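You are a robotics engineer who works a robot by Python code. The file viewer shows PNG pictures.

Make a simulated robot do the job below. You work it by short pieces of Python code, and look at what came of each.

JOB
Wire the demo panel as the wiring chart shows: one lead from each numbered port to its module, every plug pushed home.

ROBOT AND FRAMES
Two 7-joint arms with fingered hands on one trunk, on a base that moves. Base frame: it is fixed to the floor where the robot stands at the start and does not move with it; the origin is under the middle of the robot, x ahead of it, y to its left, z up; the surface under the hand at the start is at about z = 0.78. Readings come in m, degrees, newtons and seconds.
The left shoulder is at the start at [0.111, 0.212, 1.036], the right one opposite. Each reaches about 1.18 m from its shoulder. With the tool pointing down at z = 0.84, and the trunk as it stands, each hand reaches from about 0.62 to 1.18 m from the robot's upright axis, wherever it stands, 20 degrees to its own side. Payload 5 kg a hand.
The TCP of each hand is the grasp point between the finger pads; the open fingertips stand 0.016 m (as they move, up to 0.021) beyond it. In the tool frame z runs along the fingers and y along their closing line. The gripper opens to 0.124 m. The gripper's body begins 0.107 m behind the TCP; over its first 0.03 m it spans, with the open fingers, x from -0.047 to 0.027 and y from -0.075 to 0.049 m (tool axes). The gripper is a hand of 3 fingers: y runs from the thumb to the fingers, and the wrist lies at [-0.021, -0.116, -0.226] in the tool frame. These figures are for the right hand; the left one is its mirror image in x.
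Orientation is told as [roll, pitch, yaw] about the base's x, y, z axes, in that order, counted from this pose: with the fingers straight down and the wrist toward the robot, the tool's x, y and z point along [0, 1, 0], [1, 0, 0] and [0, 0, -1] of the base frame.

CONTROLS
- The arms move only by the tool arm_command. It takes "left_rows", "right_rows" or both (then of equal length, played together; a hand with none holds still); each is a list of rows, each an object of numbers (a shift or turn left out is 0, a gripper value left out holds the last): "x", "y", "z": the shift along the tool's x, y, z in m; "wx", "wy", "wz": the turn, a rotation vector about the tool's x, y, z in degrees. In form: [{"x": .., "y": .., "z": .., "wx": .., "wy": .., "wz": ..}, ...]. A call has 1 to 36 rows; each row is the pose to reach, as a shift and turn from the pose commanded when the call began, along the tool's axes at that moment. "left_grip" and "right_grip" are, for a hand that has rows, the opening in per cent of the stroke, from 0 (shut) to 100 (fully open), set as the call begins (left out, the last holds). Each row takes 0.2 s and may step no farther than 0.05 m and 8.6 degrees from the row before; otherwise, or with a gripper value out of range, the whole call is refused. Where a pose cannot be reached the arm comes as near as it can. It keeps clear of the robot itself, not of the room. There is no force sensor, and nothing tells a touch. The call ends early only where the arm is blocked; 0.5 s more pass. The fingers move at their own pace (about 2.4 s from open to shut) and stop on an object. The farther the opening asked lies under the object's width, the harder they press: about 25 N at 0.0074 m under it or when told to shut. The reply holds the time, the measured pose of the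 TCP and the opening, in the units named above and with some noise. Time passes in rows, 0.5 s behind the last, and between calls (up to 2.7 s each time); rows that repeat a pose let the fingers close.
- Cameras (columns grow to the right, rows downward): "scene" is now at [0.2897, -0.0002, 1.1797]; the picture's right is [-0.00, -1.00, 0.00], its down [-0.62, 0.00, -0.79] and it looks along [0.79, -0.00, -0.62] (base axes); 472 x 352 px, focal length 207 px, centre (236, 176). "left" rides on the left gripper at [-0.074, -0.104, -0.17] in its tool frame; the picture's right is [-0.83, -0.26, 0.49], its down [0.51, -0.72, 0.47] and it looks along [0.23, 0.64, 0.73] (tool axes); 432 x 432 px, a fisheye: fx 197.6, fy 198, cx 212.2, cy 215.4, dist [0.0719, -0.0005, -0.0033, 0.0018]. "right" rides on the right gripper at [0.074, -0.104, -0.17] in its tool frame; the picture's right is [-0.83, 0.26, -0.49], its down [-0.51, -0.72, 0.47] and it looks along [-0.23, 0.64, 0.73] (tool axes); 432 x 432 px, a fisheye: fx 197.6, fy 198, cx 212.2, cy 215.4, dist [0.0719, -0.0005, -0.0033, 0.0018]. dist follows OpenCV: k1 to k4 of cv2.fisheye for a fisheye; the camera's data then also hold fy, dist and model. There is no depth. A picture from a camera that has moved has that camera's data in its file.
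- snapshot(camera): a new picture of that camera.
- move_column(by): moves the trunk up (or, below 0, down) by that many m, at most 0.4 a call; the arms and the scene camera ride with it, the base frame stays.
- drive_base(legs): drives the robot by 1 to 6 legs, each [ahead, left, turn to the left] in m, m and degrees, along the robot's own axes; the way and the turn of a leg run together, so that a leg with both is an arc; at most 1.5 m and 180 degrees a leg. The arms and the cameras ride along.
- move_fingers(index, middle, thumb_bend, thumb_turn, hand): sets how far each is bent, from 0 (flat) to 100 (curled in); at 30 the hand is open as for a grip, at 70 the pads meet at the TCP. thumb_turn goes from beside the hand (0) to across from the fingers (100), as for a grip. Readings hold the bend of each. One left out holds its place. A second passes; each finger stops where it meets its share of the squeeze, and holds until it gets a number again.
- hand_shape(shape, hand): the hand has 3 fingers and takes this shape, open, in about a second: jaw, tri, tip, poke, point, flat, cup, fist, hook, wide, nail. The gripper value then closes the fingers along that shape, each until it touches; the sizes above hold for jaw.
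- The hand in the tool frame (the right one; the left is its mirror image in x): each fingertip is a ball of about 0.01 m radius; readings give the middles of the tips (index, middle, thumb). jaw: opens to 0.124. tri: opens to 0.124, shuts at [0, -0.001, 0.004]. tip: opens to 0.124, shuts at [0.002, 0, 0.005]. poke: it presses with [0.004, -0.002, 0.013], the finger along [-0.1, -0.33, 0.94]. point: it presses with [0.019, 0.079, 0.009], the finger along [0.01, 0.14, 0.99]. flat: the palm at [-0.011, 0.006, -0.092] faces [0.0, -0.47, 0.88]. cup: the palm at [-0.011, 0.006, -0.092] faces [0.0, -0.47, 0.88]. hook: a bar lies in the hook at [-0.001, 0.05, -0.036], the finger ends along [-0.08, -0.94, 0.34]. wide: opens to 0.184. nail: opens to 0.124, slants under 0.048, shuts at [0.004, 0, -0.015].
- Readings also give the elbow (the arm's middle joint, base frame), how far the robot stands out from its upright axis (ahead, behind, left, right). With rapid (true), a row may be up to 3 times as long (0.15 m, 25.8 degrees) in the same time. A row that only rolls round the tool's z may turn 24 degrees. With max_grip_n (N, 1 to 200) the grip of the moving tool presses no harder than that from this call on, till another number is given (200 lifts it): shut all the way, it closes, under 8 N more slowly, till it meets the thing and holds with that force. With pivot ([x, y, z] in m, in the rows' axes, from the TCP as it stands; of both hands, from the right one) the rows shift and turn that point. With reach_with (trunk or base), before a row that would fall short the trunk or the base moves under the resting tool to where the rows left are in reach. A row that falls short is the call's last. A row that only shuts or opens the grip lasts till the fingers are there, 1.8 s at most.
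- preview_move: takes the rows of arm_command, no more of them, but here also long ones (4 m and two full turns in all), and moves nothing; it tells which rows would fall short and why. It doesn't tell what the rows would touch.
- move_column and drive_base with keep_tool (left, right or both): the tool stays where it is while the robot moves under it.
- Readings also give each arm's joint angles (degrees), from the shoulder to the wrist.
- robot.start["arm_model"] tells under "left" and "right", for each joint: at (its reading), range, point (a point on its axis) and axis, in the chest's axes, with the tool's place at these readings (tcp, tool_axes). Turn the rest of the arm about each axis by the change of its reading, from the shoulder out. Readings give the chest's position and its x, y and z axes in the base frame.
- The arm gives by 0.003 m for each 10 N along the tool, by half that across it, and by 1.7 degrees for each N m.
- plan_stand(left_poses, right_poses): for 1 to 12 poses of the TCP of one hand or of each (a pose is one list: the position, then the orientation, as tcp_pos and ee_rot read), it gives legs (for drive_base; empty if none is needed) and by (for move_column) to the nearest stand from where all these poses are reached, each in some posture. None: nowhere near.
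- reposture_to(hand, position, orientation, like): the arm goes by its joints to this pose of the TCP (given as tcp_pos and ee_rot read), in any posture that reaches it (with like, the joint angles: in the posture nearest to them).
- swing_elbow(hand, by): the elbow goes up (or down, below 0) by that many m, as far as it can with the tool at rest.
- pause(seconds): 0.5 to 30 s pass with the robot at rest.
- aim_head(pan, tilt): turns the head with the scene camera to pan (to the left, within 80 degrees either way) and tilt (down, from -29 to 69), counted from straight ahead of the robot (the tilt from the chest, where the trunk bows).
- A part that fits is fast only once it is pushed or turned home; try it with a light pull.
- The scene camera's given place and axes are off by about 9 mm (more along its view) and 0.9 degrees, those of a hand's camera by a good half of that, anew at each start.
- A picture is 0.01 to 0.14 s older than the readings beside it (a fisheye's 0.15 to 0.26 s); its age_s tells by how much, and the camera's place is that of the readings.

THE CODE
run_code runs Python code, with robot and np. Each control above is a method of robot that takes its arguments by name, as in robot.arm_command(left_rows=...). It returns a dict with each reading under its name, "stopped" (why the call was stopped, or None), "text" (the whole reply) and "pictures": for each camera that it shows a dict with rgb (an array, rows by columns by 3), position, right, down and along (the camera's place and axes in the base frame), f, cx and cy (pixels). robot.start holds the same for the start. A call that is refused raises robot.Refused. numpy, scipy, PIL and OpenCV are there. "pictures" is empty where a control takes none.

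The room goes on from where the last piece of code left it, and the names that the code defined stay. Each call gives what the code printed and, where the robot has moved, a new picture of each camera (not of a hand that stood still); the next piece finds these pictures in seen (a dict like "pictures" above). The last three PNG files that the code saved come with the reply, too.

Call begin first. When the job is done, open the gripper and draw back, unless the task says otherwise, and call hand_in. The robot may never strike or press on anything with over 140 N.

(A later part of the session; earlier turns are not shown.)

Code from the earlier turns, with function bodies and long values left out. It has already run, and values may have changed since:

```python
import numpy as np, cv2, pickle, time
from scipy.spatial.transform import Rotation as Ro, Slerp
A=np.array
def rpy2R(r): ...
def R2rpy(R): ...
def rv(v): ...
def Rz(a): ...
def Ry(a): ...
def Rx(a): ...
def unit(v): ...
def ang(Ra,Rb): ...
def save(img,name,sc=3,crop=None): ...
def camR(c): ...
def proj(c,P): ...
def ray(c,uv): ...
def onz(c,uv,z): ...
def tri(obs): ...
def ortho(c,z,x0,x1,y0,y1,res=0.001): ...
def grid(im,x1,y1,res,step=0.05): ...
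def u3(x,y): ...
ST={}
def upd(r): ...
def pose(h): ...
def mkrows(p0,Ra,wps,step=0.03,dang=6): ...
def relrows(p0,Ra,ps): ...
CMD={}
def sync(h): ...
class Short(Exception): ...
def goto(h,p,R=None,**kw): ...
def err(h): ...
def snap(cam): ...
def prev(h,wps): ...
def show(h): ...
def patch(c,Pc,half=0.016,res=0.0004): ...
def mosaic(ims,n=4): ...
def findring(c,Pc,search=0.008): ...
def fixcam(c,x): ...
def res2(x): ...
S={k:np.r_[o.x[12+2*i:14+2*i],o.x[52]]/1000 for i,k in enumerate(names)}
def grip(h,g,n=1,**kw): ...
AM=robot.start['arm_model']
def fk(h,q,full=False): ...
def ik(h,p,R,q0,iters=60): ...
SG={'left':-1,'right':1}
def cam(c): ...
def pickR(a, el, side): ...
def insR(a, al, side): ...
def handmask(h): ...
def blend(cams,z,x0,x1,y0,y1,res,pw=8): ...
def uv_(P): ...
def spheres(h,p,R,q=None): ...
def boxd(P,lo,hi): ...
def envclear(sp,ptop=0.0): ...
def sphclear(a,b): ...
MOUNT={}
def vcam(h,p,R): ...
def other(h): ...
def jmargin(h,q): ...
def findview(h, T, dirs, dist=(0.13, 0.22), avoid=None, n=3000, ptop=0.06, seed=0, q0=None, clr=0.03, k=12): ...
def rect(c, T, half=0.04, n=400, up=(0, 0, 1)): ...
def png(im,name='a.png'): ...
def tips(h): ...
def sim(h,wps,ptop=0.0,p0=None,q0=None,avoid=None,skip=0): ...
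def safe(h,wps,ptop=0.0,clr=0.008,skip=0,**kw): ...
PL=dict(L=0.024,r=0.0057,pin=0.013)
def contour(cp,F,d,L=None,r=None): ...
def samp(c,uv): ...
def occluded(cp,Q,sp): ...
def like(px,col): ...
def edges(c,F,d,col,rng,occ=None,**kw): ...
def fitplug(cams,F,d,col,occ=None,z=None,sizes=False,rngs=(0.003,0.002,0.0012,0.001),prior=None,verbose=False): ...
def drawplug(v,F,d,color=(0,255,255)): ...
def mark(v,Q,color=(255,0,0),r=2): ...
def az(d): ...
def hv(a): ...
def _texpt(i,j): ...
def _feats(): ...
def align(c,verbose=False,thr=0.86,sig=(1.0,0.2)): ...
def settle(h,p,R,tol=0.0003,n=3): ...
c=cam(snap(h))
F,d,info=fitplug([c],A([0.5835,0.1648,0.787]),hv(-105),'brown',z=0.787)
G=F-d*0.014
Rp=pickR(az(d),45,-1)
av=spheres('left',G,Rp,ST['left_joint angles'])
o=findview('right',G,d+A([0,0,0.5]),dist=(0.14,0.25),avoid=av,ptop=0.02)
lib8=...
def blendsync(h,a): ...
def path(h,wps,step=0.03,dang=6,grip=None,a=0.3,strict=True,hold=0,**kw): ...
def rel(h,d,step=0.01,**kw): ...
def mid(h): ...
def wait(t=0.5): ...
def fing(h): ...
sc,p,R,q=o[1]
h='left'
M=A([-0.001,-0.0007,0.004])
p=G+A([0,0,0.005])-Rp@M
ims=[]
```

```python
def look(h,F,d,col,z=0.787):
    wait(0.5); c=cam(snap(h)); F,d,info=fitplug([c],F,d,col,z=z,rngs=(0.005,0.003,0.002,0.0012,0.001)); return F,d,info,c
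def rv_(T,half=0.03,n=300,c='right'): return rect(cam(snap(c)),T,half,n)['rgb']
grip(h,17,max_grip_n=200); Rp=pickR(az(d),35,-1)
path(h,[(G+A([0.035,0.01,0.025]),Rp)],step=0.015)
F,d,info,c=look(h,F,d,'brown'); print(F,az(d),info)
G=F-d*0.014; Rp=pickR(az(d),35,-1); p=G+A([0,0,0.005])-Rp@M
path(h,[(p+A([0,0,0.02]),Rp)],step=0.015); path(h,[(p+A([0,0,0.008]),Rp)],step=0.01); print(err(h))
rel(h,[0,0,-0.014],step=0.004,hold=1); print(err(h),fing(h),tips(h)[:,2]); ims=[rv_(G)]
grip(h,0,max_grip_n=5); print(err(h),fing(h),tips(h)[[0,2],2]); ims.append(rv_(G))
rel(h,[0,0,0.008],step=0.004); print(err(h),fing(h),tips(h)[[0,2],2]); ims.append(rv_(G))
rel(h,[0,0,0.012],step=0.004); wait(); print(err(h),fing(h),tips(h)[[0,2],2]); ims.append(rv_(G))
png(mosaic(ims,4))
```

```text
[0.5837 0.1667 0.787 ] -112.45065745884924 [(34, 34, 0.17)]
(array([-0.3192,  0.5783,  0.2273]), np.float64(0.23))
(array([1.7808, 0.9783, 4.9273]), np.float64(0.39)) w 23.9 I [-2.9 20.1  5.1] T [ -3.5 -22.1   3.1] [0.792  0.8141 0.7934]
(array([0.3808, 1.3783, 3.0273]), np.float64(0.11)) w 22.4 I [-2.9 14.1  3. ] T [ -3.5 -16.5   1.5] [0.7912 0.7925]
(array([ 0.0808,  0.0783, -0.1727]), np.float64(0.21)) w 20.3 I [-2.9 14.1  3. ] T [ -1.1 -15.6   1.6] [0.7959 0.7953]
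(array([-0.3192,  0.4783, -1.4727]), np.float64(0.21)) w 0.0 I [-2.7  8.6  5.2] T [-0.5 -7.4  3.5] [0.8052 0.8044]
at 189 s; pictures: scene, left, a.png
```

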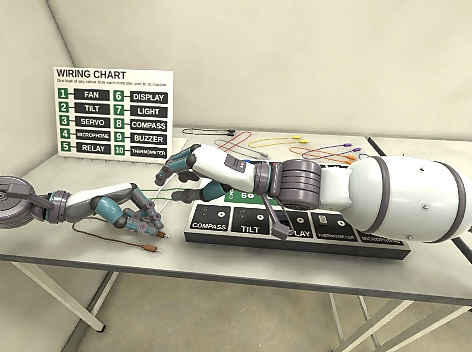

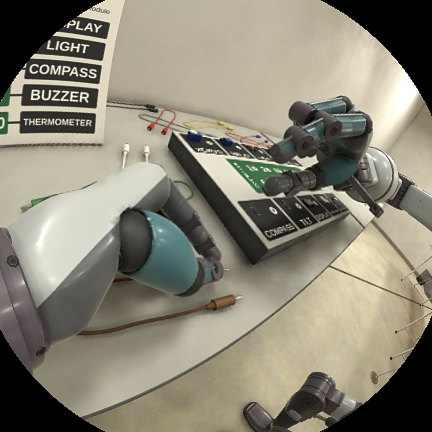

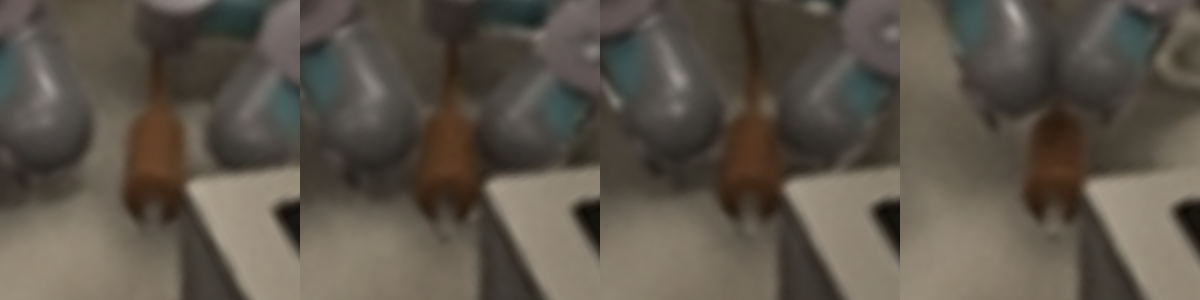

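```python
grip(h,17,max_grip_n=200)
path(h,[(G+A([0.035,0.01,0.025]),Rp)],step=0.015); grip(h,10.5); print(fing(h))
F,d,info,c=look(h,F,d,'brown'); print(F,az(d),info)
G=F-d*0.014; Rp=pickR(az(d),35,-1); p=G+A([0,0,0.005])-Rp@M
path(h,[(p+A([0,0,0.02]),Rp)],step=0.015); path(h,[(p+A([0,0,0.008]),Rp)],step=0.01); print(err(h))
rel(h,[0,0,-0.014],step=0.004,hold=1); print(err(h),fing(h),tips(h)[:,2]); ims=[rv_(G)]
grip(h,5); wait(); print(err(h),fing(h),tips(h)[[0,2],2]); ims.append(rv_(G))
rel(h,[0,0,0.010],step=0.004); print(err(h),fing(h),tips(h)[[0,2],2]); ims.append(rv_(G))
rel(h,[0,0,0.012],step=0.004); wait(); print(err(h),fing(h),tips(h)[[0,2],2]); ims.append(rv_(G))
png(mosaic(ims,4))
```

```text
w 13.6 I [-3.2 11.7  4.5] T [ -1.2 -14.3   1.9]
[0.5861 0.1652 0.787 ] -111.48101300167542 [(38, 38, 0.16)]
(array([ 0.0237, -0.1639,  0.4191]), np.float64(0.18))
(array([1.1237, 0.5361, 4.6191]), np.float64(0.24)) w 14.4 I [-2.8 12.1  3.8] T [ -3.3 -13.8   0.8] [0.7922 0.8165 0.7943]
(array([1.0237, 0.0361, 5.0191]), np.float64(0.22)) w 11.2 I [-3.2 10.3  4.4] T [ -3.8 -11.4   1.5] [0.7926 0.7947]
(array([-1.5763, -0.0639,  0.5191]), np.float64(0.16)) w 9.8 I [-5.4  5.8  2.3] T [-3.7 -6.5  0.8] [0.8011 0.8006]
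(array([ 0.0237, -0.4639,  0.6191]), np.float64(0.25)) w 8.7 I [-3.2 12.8  5.2] T [  0.3 -14.    3.2] [0.8097 0.8081]
at 200 s; pictures: scene, left, a.png
```

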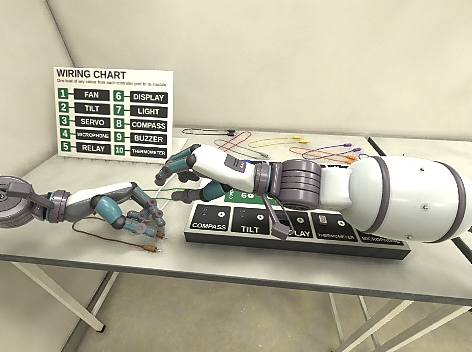

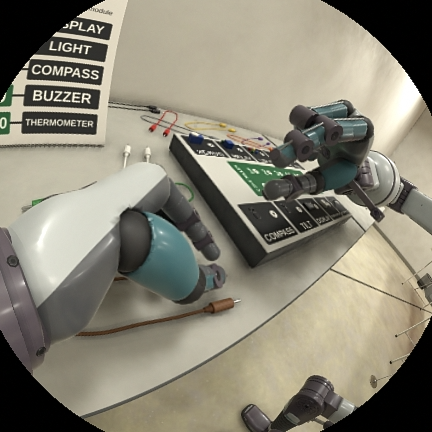

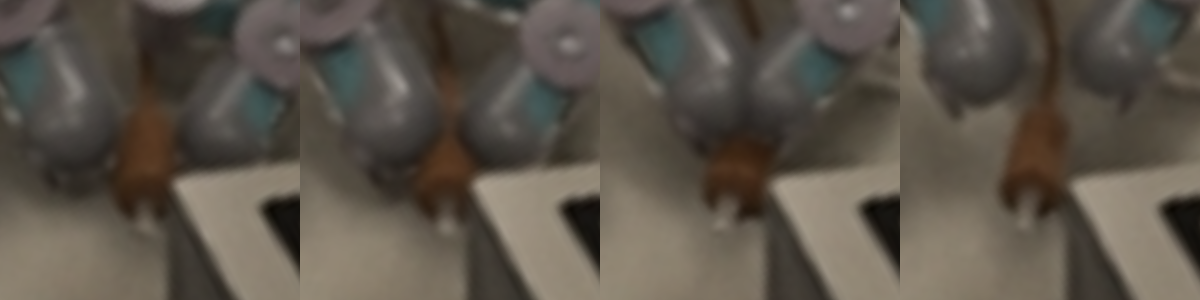

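```python
path(h,[(G+A([0.035,0.01,0.04]),Rp)],step=0.015)
F,d,info,c=look(h,F,d,'brown'); print(F,az(d),info)
F2,d2,info=fitplug([c],A([0.538,0.178,0.787]),hv(-108),'brown',z=0.787,rngs=(0.008,0.005,0.003,0.002,0.001)); print(F2,az(d2),info)
upd(robot.hand_shape(shape='nail',hand=h)); grip(h,17); print(fing(h))
MN=A([-0.003,-0.0005,-0.0155])
G=F-d*0.013; Rp=pickR(az(d),55,-1); p=G+A([0,0,0.006])-Rp@MN
print(sim(h,[(p+A([0,0,0.02]),Rp),(p,Rp)]))
rel('right',[-0.01,-0.025,0.01])
path(h,[(p+A([0,0,0.025]),Rp)],step=0.015); path(h,[(p+A([0,0,0.008]),Rp)],step=0.01); print(err(h))
rel(h,[0,0,-0.009],step=0.003,hold=1); print(err(h),fing(h),tips(h)[:,2]); ims=[rv_(G,0.04)]
grip(h,0,max_grip_n=5); print(err(h),fing(h),tips(h)[[0,2],2]); ims.append(rv_(G,0.04))
rel(h,[0,0,0.008],step=0.004); print(err(h),fing(h),tips(h)[[0,2],2]); ims.append(rv_(G,0.04))
rel(h,[0,0,0.012],step=0.004); wait(); print(err(h),fing(h),tips(h)[[0,2],2]); ims.append(rv_(G,0.04))
png(mosaic(ims,4))
```

```text
[0.5833 0.1682 0.787 ] -116.21689456891735 [(44, 44, 0.18)]
[0.5398 0.1673 0.787 ] -102.8077283936201 [(18, 18, 0.13)]
w 21.2 I [ -4.3  19.2 -14.9] T [ -2.9 -20.2 -17. ]
{'ik': 0.0, 'arm': 0.05, 'jm': 16.126, 'table': -0.017, 'wall': 0.458, 'panel': 0.047, 'chart': 0.177, 'q': array([ 98.,  77., -70., 127.,  96., -39.,  27.])}
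(array([-0.2174,  0.8614, -1.779 ]), np.float64(0.2))
(array([2.2826, 0.3614, 5.121 ]), np.float64(0.41)) w 20.2 I [ -5.2  19.6 -15.4] T [ -3.8 -21.  -17. ] [0.7982 0.8214 0.799 ]
(array([ 0.8826,  0.5614, -0.879 ]), np.float64(0.13)) w 5.0 I [ -6.6  11.5 -14.2] T [ -3.5 -14.  -17. ] [0.7921 0.7926]
(array([ 0.5826,  0.9614, -0.179 ]), np.float64(0.2)) w 4.9 I [ -6.6  11.5 -14.2] T [ -3.5 -14.  -17. ] [0.8009 0.8013]
(array([ 1.2826, -0.6386, -0.379 ]), np.float64(0.2)) w 4.9 I [ -6.6  11.5 -14.2] T [ -3.5 -14.  -17. ] [0.8127 0.8131]
at 214 s; pictures: scene, right, left, a.png
```

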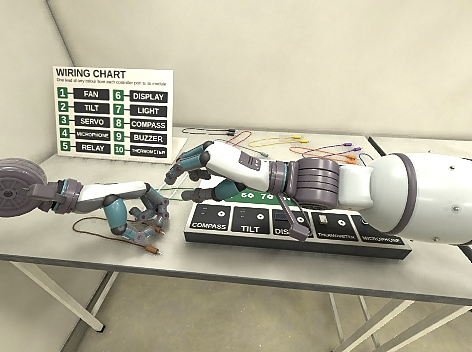

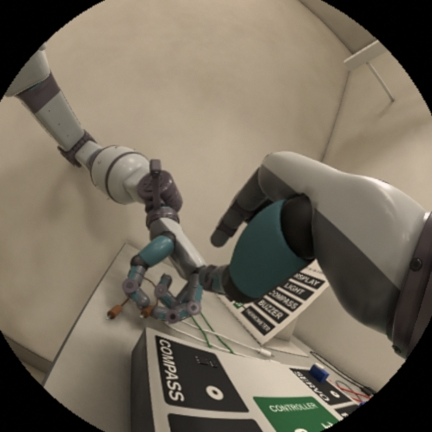

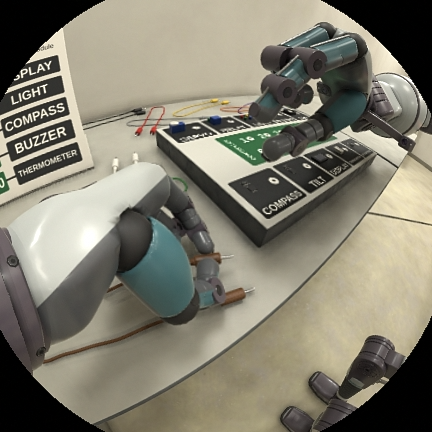

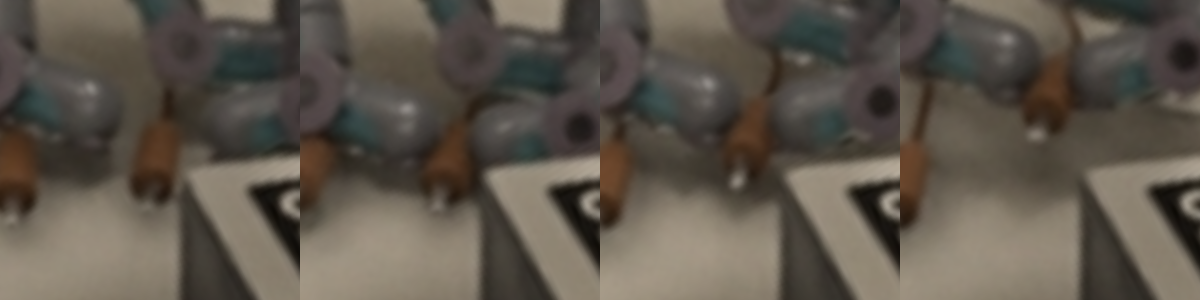

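```python
rel(h,[0,0,0.035],step=0.01); wait(1); print(fing(h))
cl=align(cam(snap('left'))); cr=align(cam(snap('right'))); cs=align(snap('scene')); print(cl['al'],cr['al'],cs['al'])
p,R=pose(h); T=p+R@mid(h)
VS=[rect(c,T,0.035,420) for c in(cl,cr,cs)]
for v in VS: mark(v,tips(h)[[0,2]])
png(mosaic([v['rgb'] for v in VS],3))
```

```text
w 4.9 I [ -6.6  11.5 -14.2] T [ -3.5 -14.  -17. ]
(48, 0.06, array([ 1.53, -0.54, -1.65,  0.05, -0.22,  0.09])) (15, 0.05, array([-1.09, -1.05,  2.82,  0.02,  0.1 , -0.22])) (34, 0.06, array([-3.77, -2.64,  4.35, -0.17,  0.9 ,  0.02]))
at 216 s; pictures: scene, left, a.png
```

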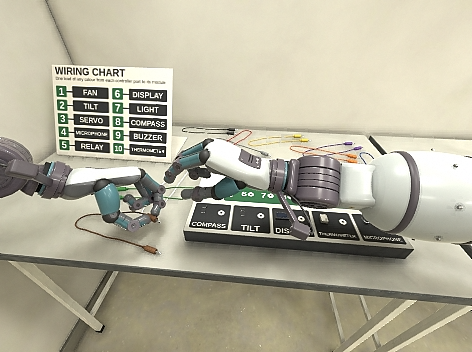

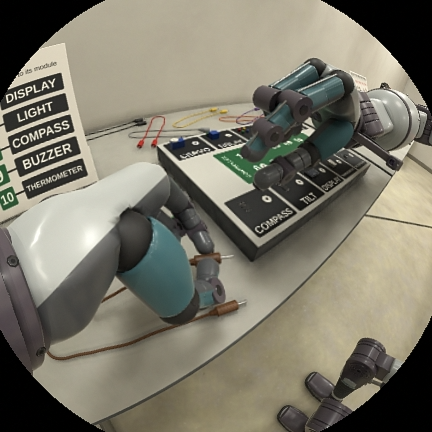

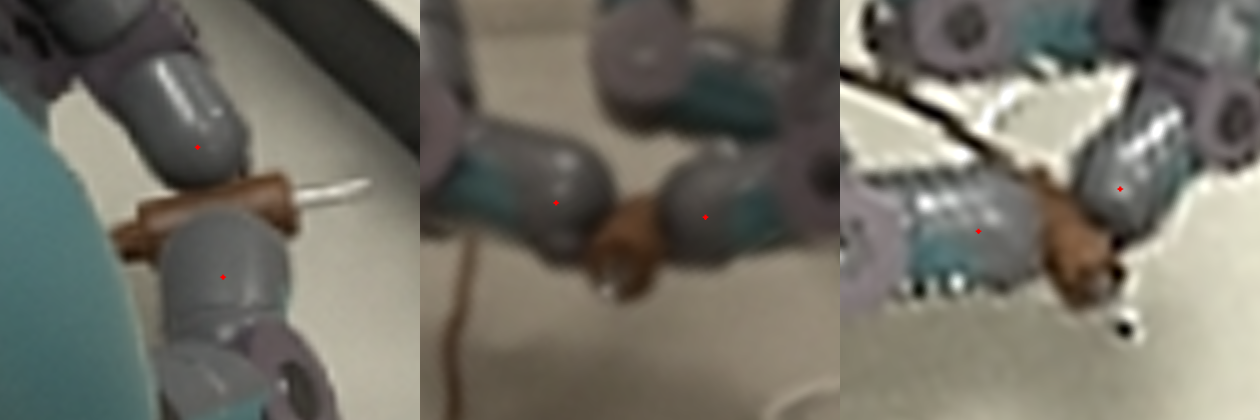

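```python
tip,e=tri([(VS[0],A([370,184.])),(VS[1],A([186,292.]))]); print(tip,e)
F0,e=tri([(VS[0],A([292,203.])),(VS[1],A([198,272.]))]); print(F0,e)
def occs(h):
    t=tips(h); return np.c_[t[[0,2]],[0.0095,0.0108]]
Fh,dh,info=fitplug([cl,cr],F0,tip-F0,'brown',occ=occs(h)); print(Fh,dh,info)
cl0=cam(snap('left'))
def totool(h,c,F,d):
    Rt=camR(c)@MOUNT[h][1].T; pt=c['position']-Rt@MOUNT[h][0]; return Rt.T@(F-pt),Rt.T@d
Ft,dt=totool(h,cl,Fh,dh); print(Ft,dt,np.degrees(np.arccos(dt[2])),'axis pt',Ft+dt*((mid(h)-Ft)@dt),(mid(h)-Ft)@dt,mid(h))
VS=[rect(c,T,0.03,360) for c in(cl,cr,cs)]
png(mosaic([drawplug(v,Fh,dh) for v in VS],3))
```

```text
[0.574  0.1528 0.843 ] [2.72, 3.13]
[0.5808 0.1649 0.8418] [0.58, 0.63]
[0.5813 0.1659 0.8424] [-0.5065 -0.8616  0.0326] [(20, 20, 0.36), (23, 23, 0.19)]
[-0.012  -0.0002 -0.0031] [-0.8361 -0.0744  0.5435] 57.07875608625021 axis pt [-0.0015  0.0007 -0.0099] -0.012560200997020718 [-0.005  -0.0013 -0.0156]
at 216 s; pictures: a.png
```

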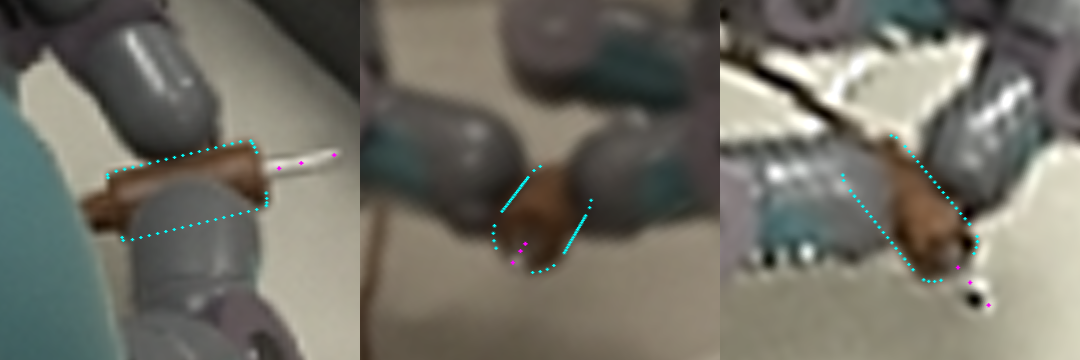

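```python
lib9=r'''
DN=A([0,0,-1.])
def occs(h):
    t=tips(h); return np.c_[t[[0,2]],[0.0095,0.0108]]
def campose2tool(h,c):
    Rt=camR(c)@MOUNT[h][1].T; return c['position']-Rt@MOUNT[h][0],Rt
def totool(h,c,F,d):
    pt,Rt=campose2tool(h,c); return Rt.T@(F-pt),Rt.T@d
def upright(Ft,dt,Fw,a):
    e=unit(A([0,0,1.])-dt*dt[2]); Bt=np.stack([dt,e,np.cross(dt,e)],1); Bw=np.stack([DN,hv(a),np.cross(DN,hv(a))],1)
    R=Bw@Bt.T; return A(Fw)-R@Ft,R
def Z(z): return A([0,0,z])
'''
open('lib9.py','w').write(lib9); exec(lib9)
# nail-shape spheres; smaller camera body
HS=A([[0.004,0.014,-0.015,0.0105],[0.004,-0.016,-0.016,0.0115],[0.004,0.036,-0.022,0.013],[0.003,-0.041,-0.024,0.016],[0.005,0.055,-0.045,0.015],[-0.016,0.02,-0.05,0.018],[0,-0.045,-0.06,0.018],[-0.005,0.035,-0.09,0.03],[0,-0.045,-0.09,0.025],[-0.01,-0.015,-0.125,0.042],[-0.015,-0.06,-0.165,0.042],[-0.021,-0.116,-0.226,0.05],[0.077,-0.112,-0.18,0.02],[0.035,-0.115,-0.2,0.02]])
k='COMPASS'
for a in(-60,-40,-20):
    p,R=upright(Ft,dt,S[k]+Z(0.02),a); p0,_=upright(Ft,dt,S[k]+Z(0.0),a)
    o=sim('left',[(p+Z(0.05),R),(p0,R)],avoid=A([[9,9,9,0.]])); print(a,o,vcam('left',p0,R)['position'])
a=-40; p,R=upright(Ft,dt,S[k]+Z(0.02),a); q=sim('left',[(p+Z(0.05),R),(p,R)],avoid=A([[9,9,9,0.]]))['q']
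av=np.r_[spheres('left',p,R,q),spheres('left',p+Z(0.04),R,q)]
o=findview('right',S[k]+Z(0.01),hv(-55)+Z(0.7),dist=(0.12,0.22),avoid=av,ptop=0.06)
for sc,p,R,q in o[:5]: print(round(sc,2),p,R2rpy(R),q.round(0),vcam('right',p,R)['position'],prev('right',[(p,R)])['text'][:30],sim('right',[(p,R)]))
```

```text
-60 {'ik': 0.0, 'arm': 9.0, 'jm': 14.649, 'table': 0.021, 'wall': 0.474, 'panel': -0.0, 'chart': 0.192, 'q': array([  88.,   53.,  -51.,  119.,  122.,  -58., -118.])} [0.6051 0.2298 0.8566]
-40 {'ik': 0.0, 'arm': 9.0, 'jm': 11.325, 'table': 0.041, 'wall': 0.483, 'panel': -0.0, 'chart': 0.207, 'q': array([ 95.,  61., -62., 130., 103., -35., -94.])} [0.5377 0.2135 0.8566]
-20 {'ik': 0.0, 'arm': 9.0, 'jm': 4.147, 'table': 0.041, 'wall': 0.482, 'panel': -0.0, 'chart': 0.207, 'q': array([103.,  62., -75., 139.,  50., -30., -36.])} [0.4799 0.1751 0.8566]
at 216 s; pictures: none, as the robot has not moved
```

```python
lib10=r'''
_K={}
for _h in('left','right'):
    _a=unit(AM[_h]['axis']); _S=A([[[0,-a[2],a[1]],[a[2],0,-a[0]],[-a[1],a[0],0]] for a in _a])
    _K[_h]=(_a,A(AM[_h]['point']),_S,_S@_S,A(AM[_h]['at']),A(AM[_h]['tcp']),A(AM[_h]['tool_axes']).T,A(AM[_h]['range'],float))
def fk(h,q,full=False):
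    a,P_,S1,S2,at,tcp,ta,_=_K[h]; th=np.radians(A(q)-at); Ri=np.eye(3)+np.sin(th)[:,None,None]*S1+(1-np.cos(th))[:,None,None]*S2
    R=A(ST['chest axes']).T; t=A(ST['chest position']); pts=np.empty((7,3)); axs=np.empty((7,3))
    for i in range(7):
        pts[i]=R@P_[i]+t; axs[i]=R@a[i]; R=R@Ri[i]; t=pts[i]-R@P_[i]
    return (R@tcp+t,R@ta,pts,axs) if full else (R@tcp+t,R@ta)
def logR(R):
    w=A([R[2,1]-R[1,2],R[0,2]-R[2,0],R[1,0]-R[0,1]])/2; s_=np.linalg.norm(w); return w*np.arctan2(s_,(np.trace(R)-1)/2)/(s_+1e-12)
def ik(h,p,R,q0,iters=60):
    q=A(q0,float).copy(); rg=_K[h][7]; I6=1e-4*np.eye(6)
    for it in range(iters):
        pp,RR,pts,axs=fk(h,q,True); e=np.concatenate([p-pp,0.3*logR(R@RR.T)])
        if np.linalg.norm(e)<2e-4: break
        r=pp-pts; J=np.concatenate([(axs[:,[1,2,0]]*r[:,[2,0,1]]-axs[:,[2,0,1]]*r[:,[1,2,0]]).T,0.3*axs.T]); W=np.ones(7)
        for k in range(3):
            Jw=J*W; dq=W*(Jw.T@np.linalg.solve(Jw@Jw.T+I6,e)); bad=((q<=rg[:,0]+1e-6)&(dq<0))|((q>=rg[:,1]-1e-6)&(dq>0))
            if not bad.any(): break
            W[bad]=0
        dq=np.degrees(dq); dq*=min(1,20/(abs(dq).max()+1e-9)); q=np.clip(q+dq,rg[:,0],rg[:,1])
    return q,np.linalg.norm(e)
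QN={'left':A([115,45,-70,115,70,-55,30.]),'right':A([115,45,-70,115,-110,55,-140.])}
def findview(h,T,dirs,dist=(0.13,0.24),avoid=None,n=4000,ptop=0.06,seed=0,q0=None,clr=0.03,k=8,spread=0.25,wang=12,Rref=None,wrot=50):
    rng=np.random.default_rng(seed); p0,Ra=pose(h); q0=ST[h+'_joint angles'] if q0 is None else q0
    if Rref is not None: Ra=Rref
    if avoid is None: avoid=spheres(other(h),*pose(other(h)),ST[other(h)+'_joint angles'])
    dirs=unit(dirs); d=unit(dirs+rng.normal(0,spread,(n,3))); r=rng.uniform(*dist,n); cp=T+d*r[:,None]
    a=np.radians(rng.uniform(10,45,n)); b=np.radians(rng.uniform(-75,65,n)); qc=np.c_[-SG[h]*np.sin(a)*np.cos(b),np.sin(a)*np.sin(b),np.cos(a)]
    qt=qc@MOUNT[h][1].T; w=np.cross(qt,-d)
    Rs=(Ro.from_rotvec(-d*rng.uniform(-np.pi,np.pi,(n,1)))*Ro.from_rotvec(unit(w)*np.arctan2(np.linalg.norm(w,axis=1),(qt*-d).sum(1))[:,None]))
    rot=np.degrees((Ro.from_matrix(Ra).inv()*Rs).magnitude()); Rs=Rs.as_matrix(); ps=cp-Rs@MOUNT[h][0]
    sc=np.degrees(np.arccos(np.clip(d@dirs,-1,1)))/wang+r/0.03+rot/wrot; out=[]
    for i in np.argsort(sc):
        p,R=ps[i],Rs[i]; sp=spheres(h,p,R)
        if sphclear(sp,avoid)<clr or min(x.min() for x in envclear(sp,ptop).values())<0.02: continue
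        q,e=ik(h,p,R,q0,25)
        if e>1e-3 or jmargin(h,q)<4: continue
        sp=spheres(h,p,R,q)
        if min(x.min() for x in envclear(sp,ptop).values())<0.02 or sphclear(sp,avoid)<clr: continue
        out.append((sc[i],p,R,q))
        if len(out)>=k: break
    return out
'''
open('lib10.py','w').write(lib10); exec(lib10)
t0=time.time()
o=findview('right',S[k]+Z(0.01),hv(-55)+Z(0.7),avoid=av,ptop=0.06); print(time.time()-t0)
for sc,p,R,q in o[:5]: print(round(sc,2),p,R2rpy(R),q.round(0),vcam('right',p,R)['position'],prev('right',[(p,R)])['text'][:30],sim('right',[(p,R)]))
```

```text
0.7323751449584961
8.31 [0.6834 0.0859 0.9503] [-14.9021 -50.6354 127.0709] [ 144.   33. -118.   91. -158.  -64. -120.] [ 0.6975 -0.1184  0.9623] every row is in reach
right fi {'ik': 0.0, 'arm': 0.081, 'jm': 5.298, 'table': 0.11, 'wall': 0.267, 'panel': 0.069, 'chart': 0.198, 'q': array([ 144.,   33., -118.,   91., -159.,  -64., -120.])}
9.32 [0.6666 0.059  0.9505] [ 30.6513 -55.058   94.6919] [ 143.   31. -123.   87. -151.  -74. -100.] [ 0.7049 -0.1416  0.9709] every row is in reach
right fi {'ik': 0.0, 'arm': 0.087, 'jm': 11.946, 'table': 0.109, 'wall': 0.25, 'panel': 0.068, 'chart': 0.202, 'q': array([ 142.,   32., -122.,   87., -152.,  -73.,  -99.])}
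at 216 s; pictures: scene
```

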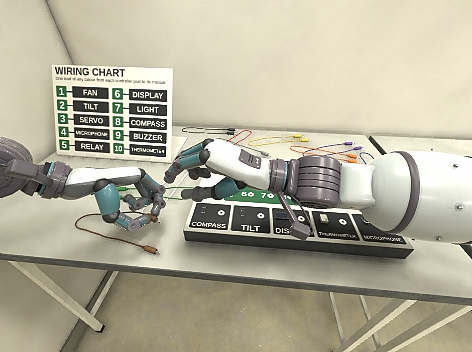

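```python
sc,po,Ro_,q=o[0]
safe('right',[(po+A([0.03,-0.08,0.05]),Ro_)])
p,R=upright(Ft,dt,S[k]+Z(0.022),a)
p0,Ra=pose('left')
safe('left',[(p0+Z(0.04),Ra),(A([0.6,0.11,0.91]),Ra),(A([0.61,0.08,0.91]),R),(p+Z(0.03),R),(p,R,0.01)],step=0.02,clr=0.003); print(fing('left'))
safe('right',[(po,Ro_)],ptop=0.04); wait(1)
def both(sc=False):
    return [align(cam(snap(n))) for n in(['left','right']+(['scene'] if sc else []))]
cs=both(); print([c['al'] for c in cs])
pt,Rt=campose2tool('left',cs[0]); Fh,dh,info=fitplug(cs,pt+Rt@Ft,Rt@dt,'brown',occ=occs('left')); print((Fh-S[k])*1000,dh,info,totool('left',cs[0],Fh,dh))
VS=[rect(c,S[k]+Z(0.018),0.035,500) for c in cs]
for v in VS: drawplug(v,Fh,dh); mark(v,S[k])
png(mosaic([v['rgb'] for v in VS],2))
```

```text
w 4.9 I [ -6.6  11.5 -14.2] T [ -3.5 -14.  -17. ]
[(8, 0.07, array([-0.14,  1.87, -0.92,  0.13, -0.1 ,  0.13])), (15, 0.04, array([0.56, 0.01, 0.78, 0.27, 0.14, 0.01]))]
[ 2.0279  0.5547 22.366 ] [-0.015   0.0506 -0.9986] [(16, 16, 0.23), (32, 32, 0.24)] (array([-0.0117, -0.0007, -0.0029]), array([-0.8545, -0.1035,  0.509 ]))
at 228 s; pictures: scene, right, left, a.png
```

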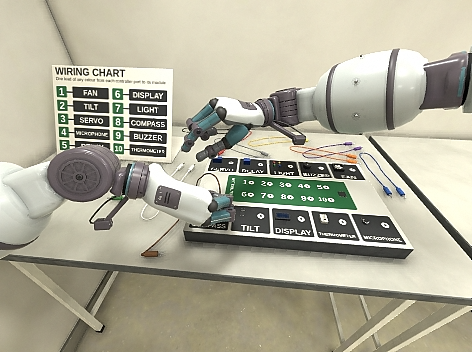

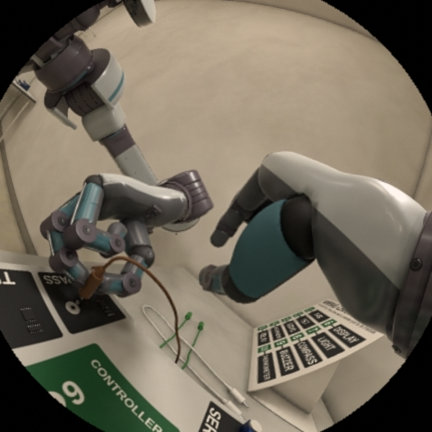

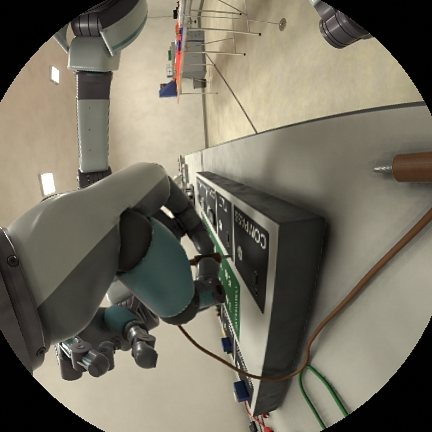

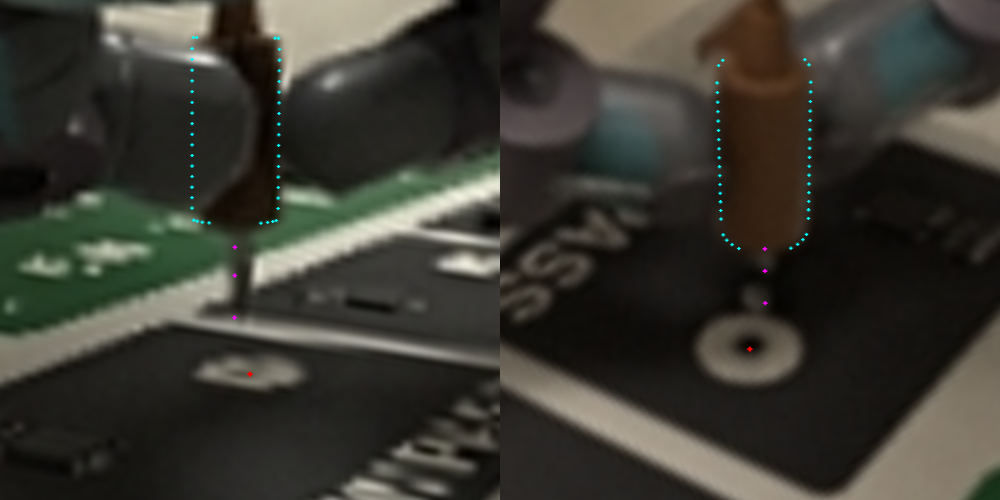

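```python
lib11=r'''
def both(sc=False):
    return [align(cam(snap(n))) for n in(['left','right']+(['scene'] if sc else []))]
def tipprior(VS,uvs,sig=0.3):
    def f(F,d):
        out=[]
        for v,u in zip(VS,uvs):
            if u is None: continue
            T=F+d*PL['pin']; s_=v['f']/np.linalg.norm(T-v['position'])/1000; out+=list((proj(v,T)-A(u))/s_/A([sig,sig*3])*2)
        return A(out)
    return f
def correct(h,F,d,Fw,gain=1.0,step=0.004,**kw):
    # turn about the plug's front so that d points down, and carry F to Fw
    w=np.cross(d,DN); Q=Ro.from_rotvec(w*gain).as_matrix(); p,R=CMD[h]
    return path(h,[(A(Fw)+Q@(p-F),Q@R)],step=step,dang=3,a=0,**kw)
'''
open('lib11.py','w').write(lib11); exec(lib11)
Fh,dh,info=fitplug(cs,Fh,dh,'brown',occ=occs('left'),prior=tipprior(VS,[(242,318),(756,303)])); print((Fh-S[k])*1000,dh,(Fh+dh*0.014-S[k])*1000,info)
correct('left',Fh,dh,S[k]+Z(0.017)); wait(1)
cs=both(); print([c['al'] for c in cs])
Fh,dh,info=fitplug(cs,S[k]+Z(0.017),DN,'brown',occ=occs('left')); print((Fh-S[k])*1000,dh,(Fh+dh*0.014-S[k])*1000,info)
VS=[rect(c,S[k]+Z(0.015),0.028,500) for c in cs]
for v in VS: drawplug(v,Fh,dh); mark(v,S[k])
png(mosaic([v['rgb'] for v in VS],2))
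```

```text
[ 2.0265  0.4266 22.452 ] [-0.0213  0.0541 -0.9983] [1.7288 1.1842 8.4757] [(18, 18, 0.21), (33, 33, 0.23)]
[(1, None, array([0., 0., 0., 0., 0., 0.])), (14, 0.04, array([ 0.67, -0.12,  0.86,  0.24,  0.11,  0.01]))]
[-0.665   2.4702 14.886 ] [ 0.0509 -0.0876 -0.9949] [0.0473 1.244  0.958 ] [(5, 7, 0.14), (23, 23, 0.22)]
at 230 s; pictures: scene, left, a.png
```

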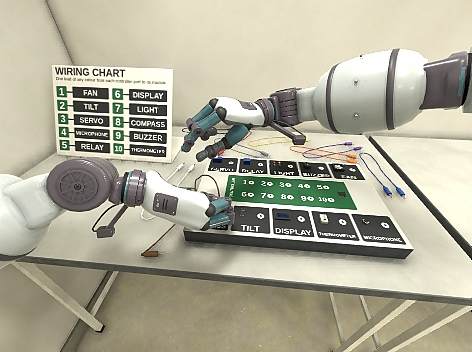

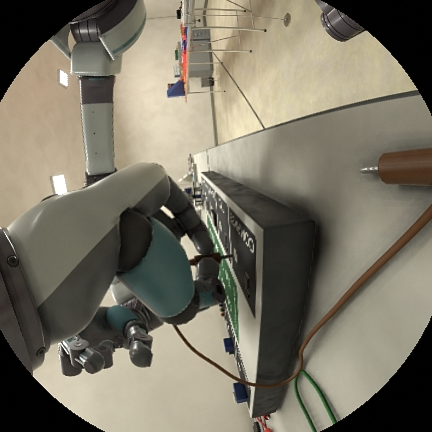

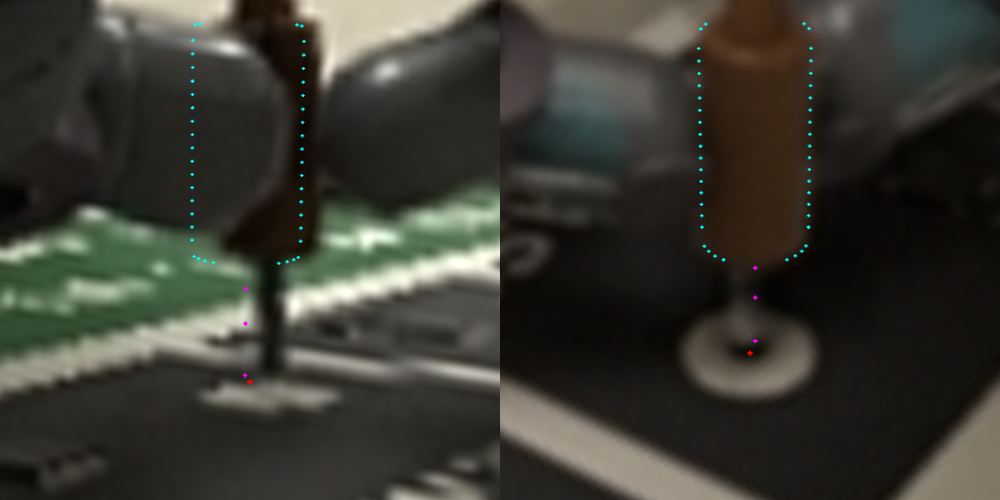

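```python
cL=fixcam(cam(snap('left')),np.zeros(6))
def two(T,half=0.028,n=300): return [rect(cam(snap(n_)),T,half,n)['rgb'] for n_ in('left','right')]
ims=[]
for dz in(0.006,0.005,0.004):
    rel('left',[0,0,-dz],step=0.002); wait(0.5); print(err('left'),fing('left')); ims+=two(S[k]+Z(0.012))
png(mosaic(ims[0::2]+ims[1::2],3))
```

```text
(array([ 2.3334,  0.6664, -0.4088]), np.float64(0.3)) w 4.3 I [ -6.6  11.5 -14.2] T [ -2.5 -14.8 -15.8]
(array([-0.2666,  0.6664,  0.1912]), np.float64(0.32)) w 4.5 I [ -6.6  11.5 -14.2] T [ -2.8 -14.3 -17.5]
(array([ 1.1334, -0.0336,  0.6912]), np.float64(0.3)) w 5.4 I [ -6.6  11.5 -14.2] T [ -2.6 -14.8 -17.3]
at 235 s; pictures: scene, left, a.png
```

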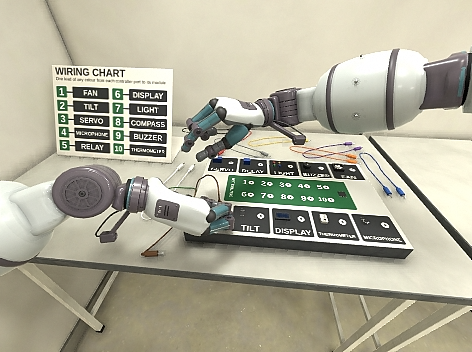

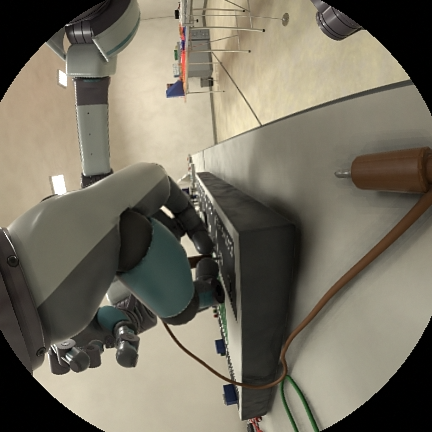

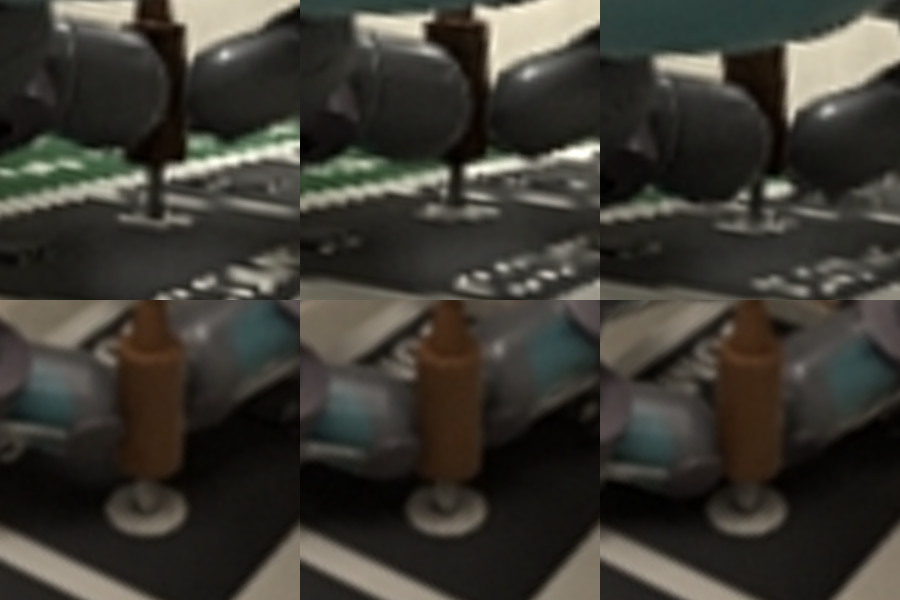

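```python
ims=[]
grip('left',9); wait(1); print(fing('left')); ims+=two(S[k]+Z(0.018),0.032,350)
png(mosaic(ims,2))
```

```text
w 10.4 I [ -5.   15.1 -13.8] T [ -2.1 -16.7 -16.5]
at 237 s; pictures: scene, left, a.png
```

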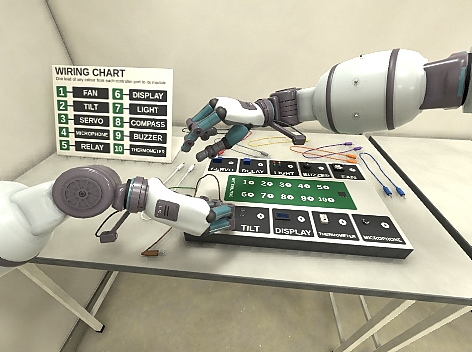

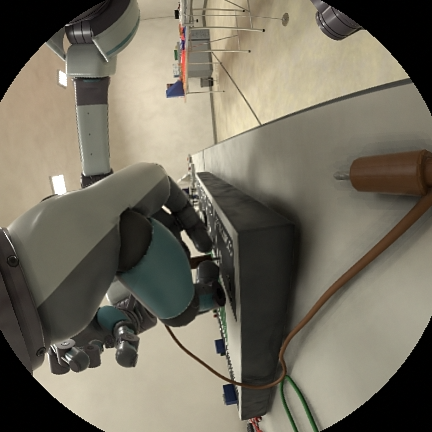

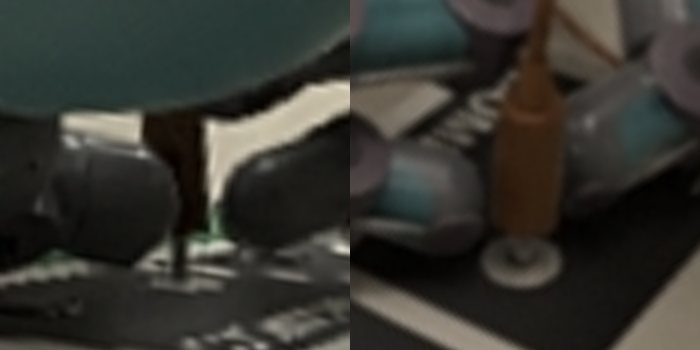

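```python
grip('left',12); 
p,R=CMD['left']; m=R@mid('left'); off=R@(Ft+dt*((mid('left')-Ft)@dt)-mid('left')); print(off)
off[2]=0
rel('left',[0,0,0.013],step=0.004); rel('left',off*1.1,step=0.003); ims=two(S[k]+Z(0.018),0.032,300)
grip('left',0,max_grip_n=15); print(fing('left'),(tips('left')[[0,2]]-S[k])*1000); ims+=two(S[k]+Z(0.018),0.032,300)
for dz in(0.005,0.005):
    rel('left',[0,0,-dz],step=0.002); wait(0.5); print(err('left'),fing('left')); ims+=two(S[k]+Z(0.018),0.032,300)
png(mosaic(ims[0::2]+ims[1::2],4))
```

```text
[ 0.0046 -0.0046  0.0003]
w 7.6 I [ -6.1  13.1 -15.3] T [ -3.  -14.3 -17. ] [[-10.2626 -10.931   27.5513]
 [  6.5127  11.0105  28.202 ]]
(array([0.76  , 1.0756, 0.8912]), np.float64(0.3)) w 7.5 I [ -6.1  13.1 -15.3] T [ -2.8 -13.6 -18.4]
(array([-0.14  ,  0.0756,  4.4912]), np.float64(0.3)) w 7.8 I [ -6.1  13.1 -15.3] T [ -1.2 -13.4 -18. ]
at 244 s; pictures: scene, left, a.png
```

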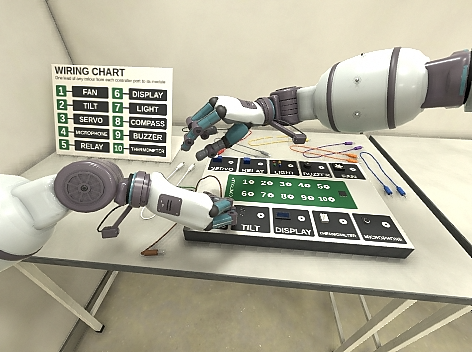

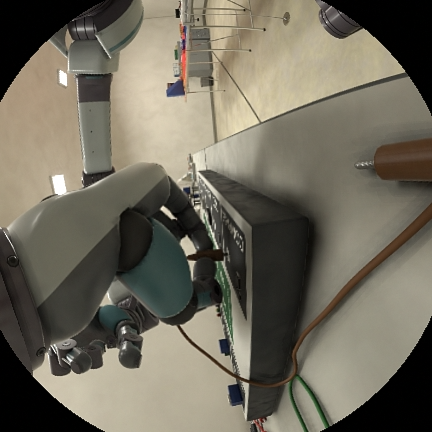

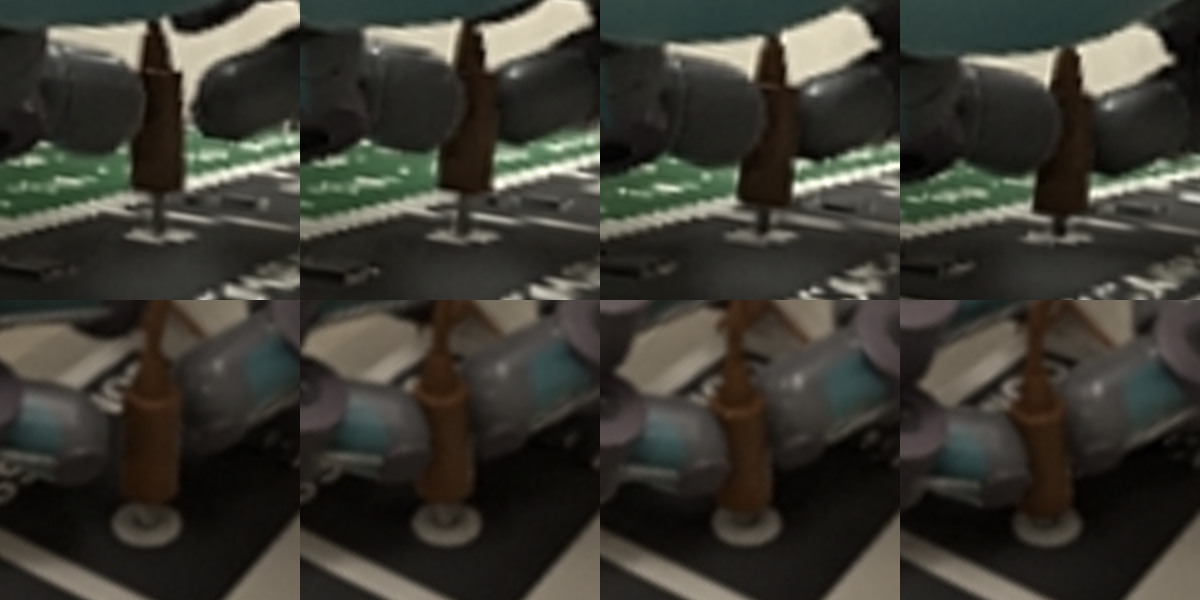

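```python
ims=[]
grip('left',0,max_grip_n=25)
rel('left',hv(20)*0.0012,step=0.002); wait(0.5); print(err('left'),fing('left')); ims+=two(S[k]+Z(0.018),0.032,300)
for dz in(0.003,0.003,0.003):
    rel('left',[0,0,-dz],step=0.002); wait(0.5); print(err('left'),fing('left'),(tips('left')[[0,2]]-S[k]).mean(0)*1000); ims+=two(S[k]+Z(0.018),0.032,300)
png(mosaic(ims[0::2]+ims[1::2],4))
```

```text
(array([0.0324, 0.7651, 0.9912]), np.float64(0.32)) w 7.2 I [ -6.3  12.6 -14.5] T [ -1.3 -13.3 -18.3]
(array([-1.2676, -0.2349,  4.1912]), np.float64(0.32)) w 7.4 I [ -6.3  12.6 -14.5] T [ -1.3 -13.3 -18.3] [-2.0521  0.401  19.4737]
(array([-0.7676,  0.2651,  3.6912]), np.float64(0.32)) w 7.0 I [ -6.3  12.6 -14.5] T [ -3.3 -13.1 -17.9] [-1.9365  0.9434 15.0248]
(array([0.1324, 0.5651, 4.8912]), np.float64(0.46)) w 7.0 I [ -6.3  12.6 -14.5] T [ -3.3 -13.1 -17.9] [-1.0376  1.2304 13.2556]
at 250 s; pictures: scene, left, a.png
```

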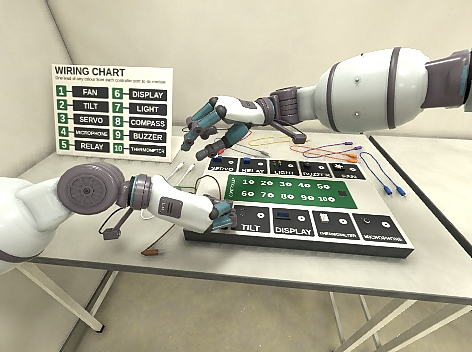

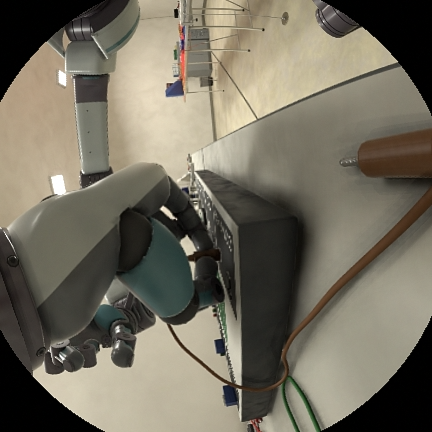

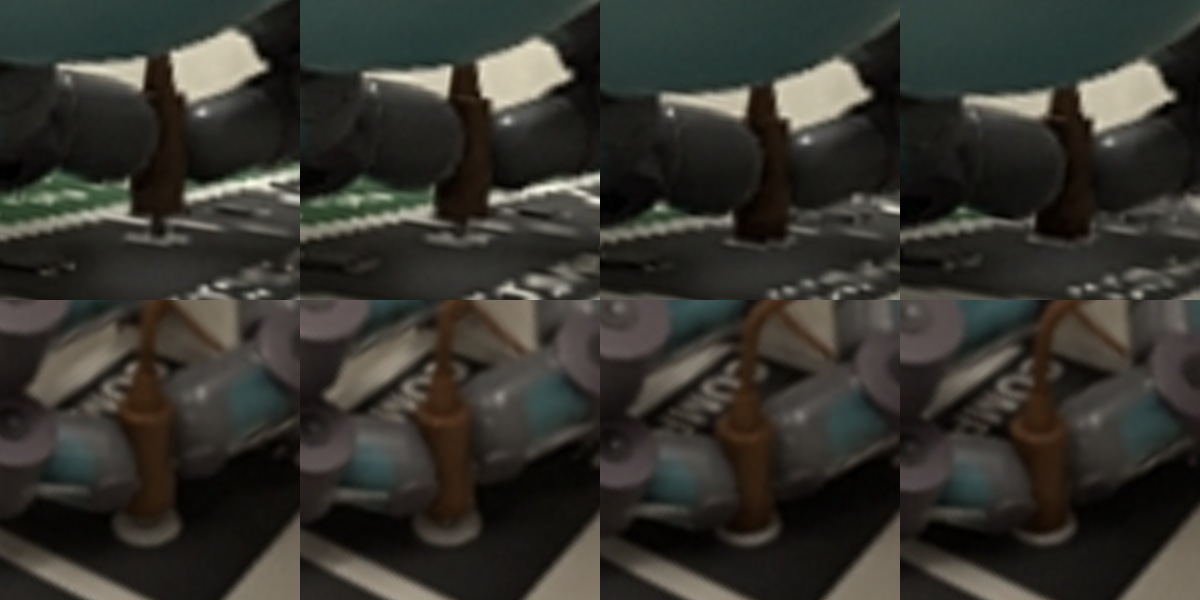

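```python
rel('left',[0,0,0.005],step=0.003); grip('left',0,max_grip_n=3); rel('left',[0,0,0.005],step=0.002); wait(0.5); print(err('left'),fing('left')); ims=two(S[k]+Z(0.018),0.032,300)
grip('left',16); 
rel('left',-hv(a)*0.035+Z(0.01),step=0.008); wait(0.5); ims+=two(S[k]+Z(0.018),0.032,300)
cs=both(); print([c['al'] for c in cs])
print(fitplug(cs[1:],S[k],DN,'brown',prior=lambda F,d:np.r_[(F-S[k])[:2]*1e4,d[:2]*100])[0]-S[k])
png(mosaic(ims,4))
```

```text
(array([-0.2676, -0.1349, -1.3088]), np.float64(0.38)) w 7.4 I [ -5.8  13.7 -13.7] T [ -3.6 -14.9 -17.3]
[(1, None, array([0., 0., 0., 0., 0., 0.])), (17, 0.03, array([ 0.58, -1.05,  1.87,  0.  , -0.06, -0.04]))]
[ 0.     -0.      0.0009]
at 256 s; pictures: scene, left, a.png
```

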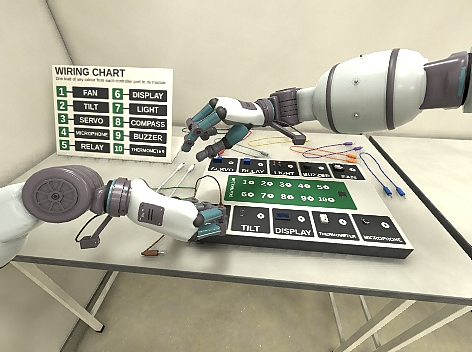

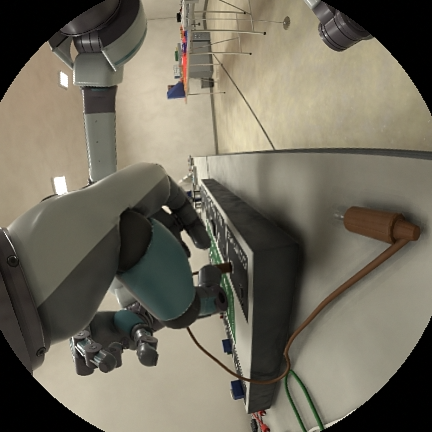

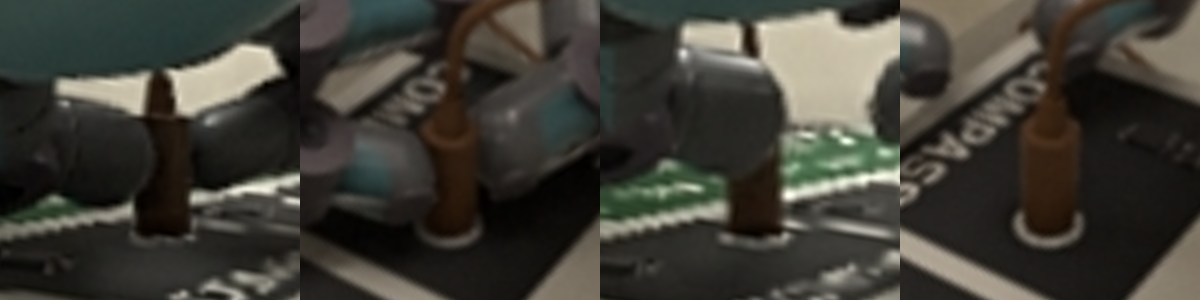

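```python
safe('right',[(po+A([0.03,-0.15,0.08]),Ro_)])
rel('left',-hv(a)*0.03+A([-0.02,0,0.03]),step=0.01); rel('left',[0,0,0.06],step=0.015)
safe('left',[([0.62,0.2,0.96],pickR(-60,45,-1))]); wait(0.7)
cs=both(True)
png(mosaic([rect(c,A([0.66,0.17,0.8]),0.2,450)['rgb'] for c in cs],3))
```

```text
Traceback (most recent call last):
  File "code38", line 4, in <module>
    safe('left',[([0.62,0.2,0.96],pickR(-60,45,-1))]); wait(0.7)
    ~~~~^^^^^^^^^^^^^^^^^^^^^^^^^^^^^^^^^^^^^^^^^^^^^
Short: left hand would fall short: row 3, 4, 5, 6, 7 (row 3: joint 4 at its end (1 is at the shoulder); short by 0.013 m and 15.0 degrees; the last pose is in reach with the trunk moved by 0.1 m; with reach_with the robot looks for a place from which the rows are in reach)
left fingertips at the last pose, as now bent (base frame): [[0.635, 0.216, 0.971], [0.593, 0.241, 0.989], [0.598, 0.198, 0.971]]{'ik': 0.032, 'arm': 0.192, 'jm': 0.0, 'table': 0.127, 'wall': 0.489, 'panel': 0.1, 'chart': 0.207, 'q': array([107.,  78., -54., 144.,  56., -68., 115.])}
at 260 s; pictures: scene, right, left
```

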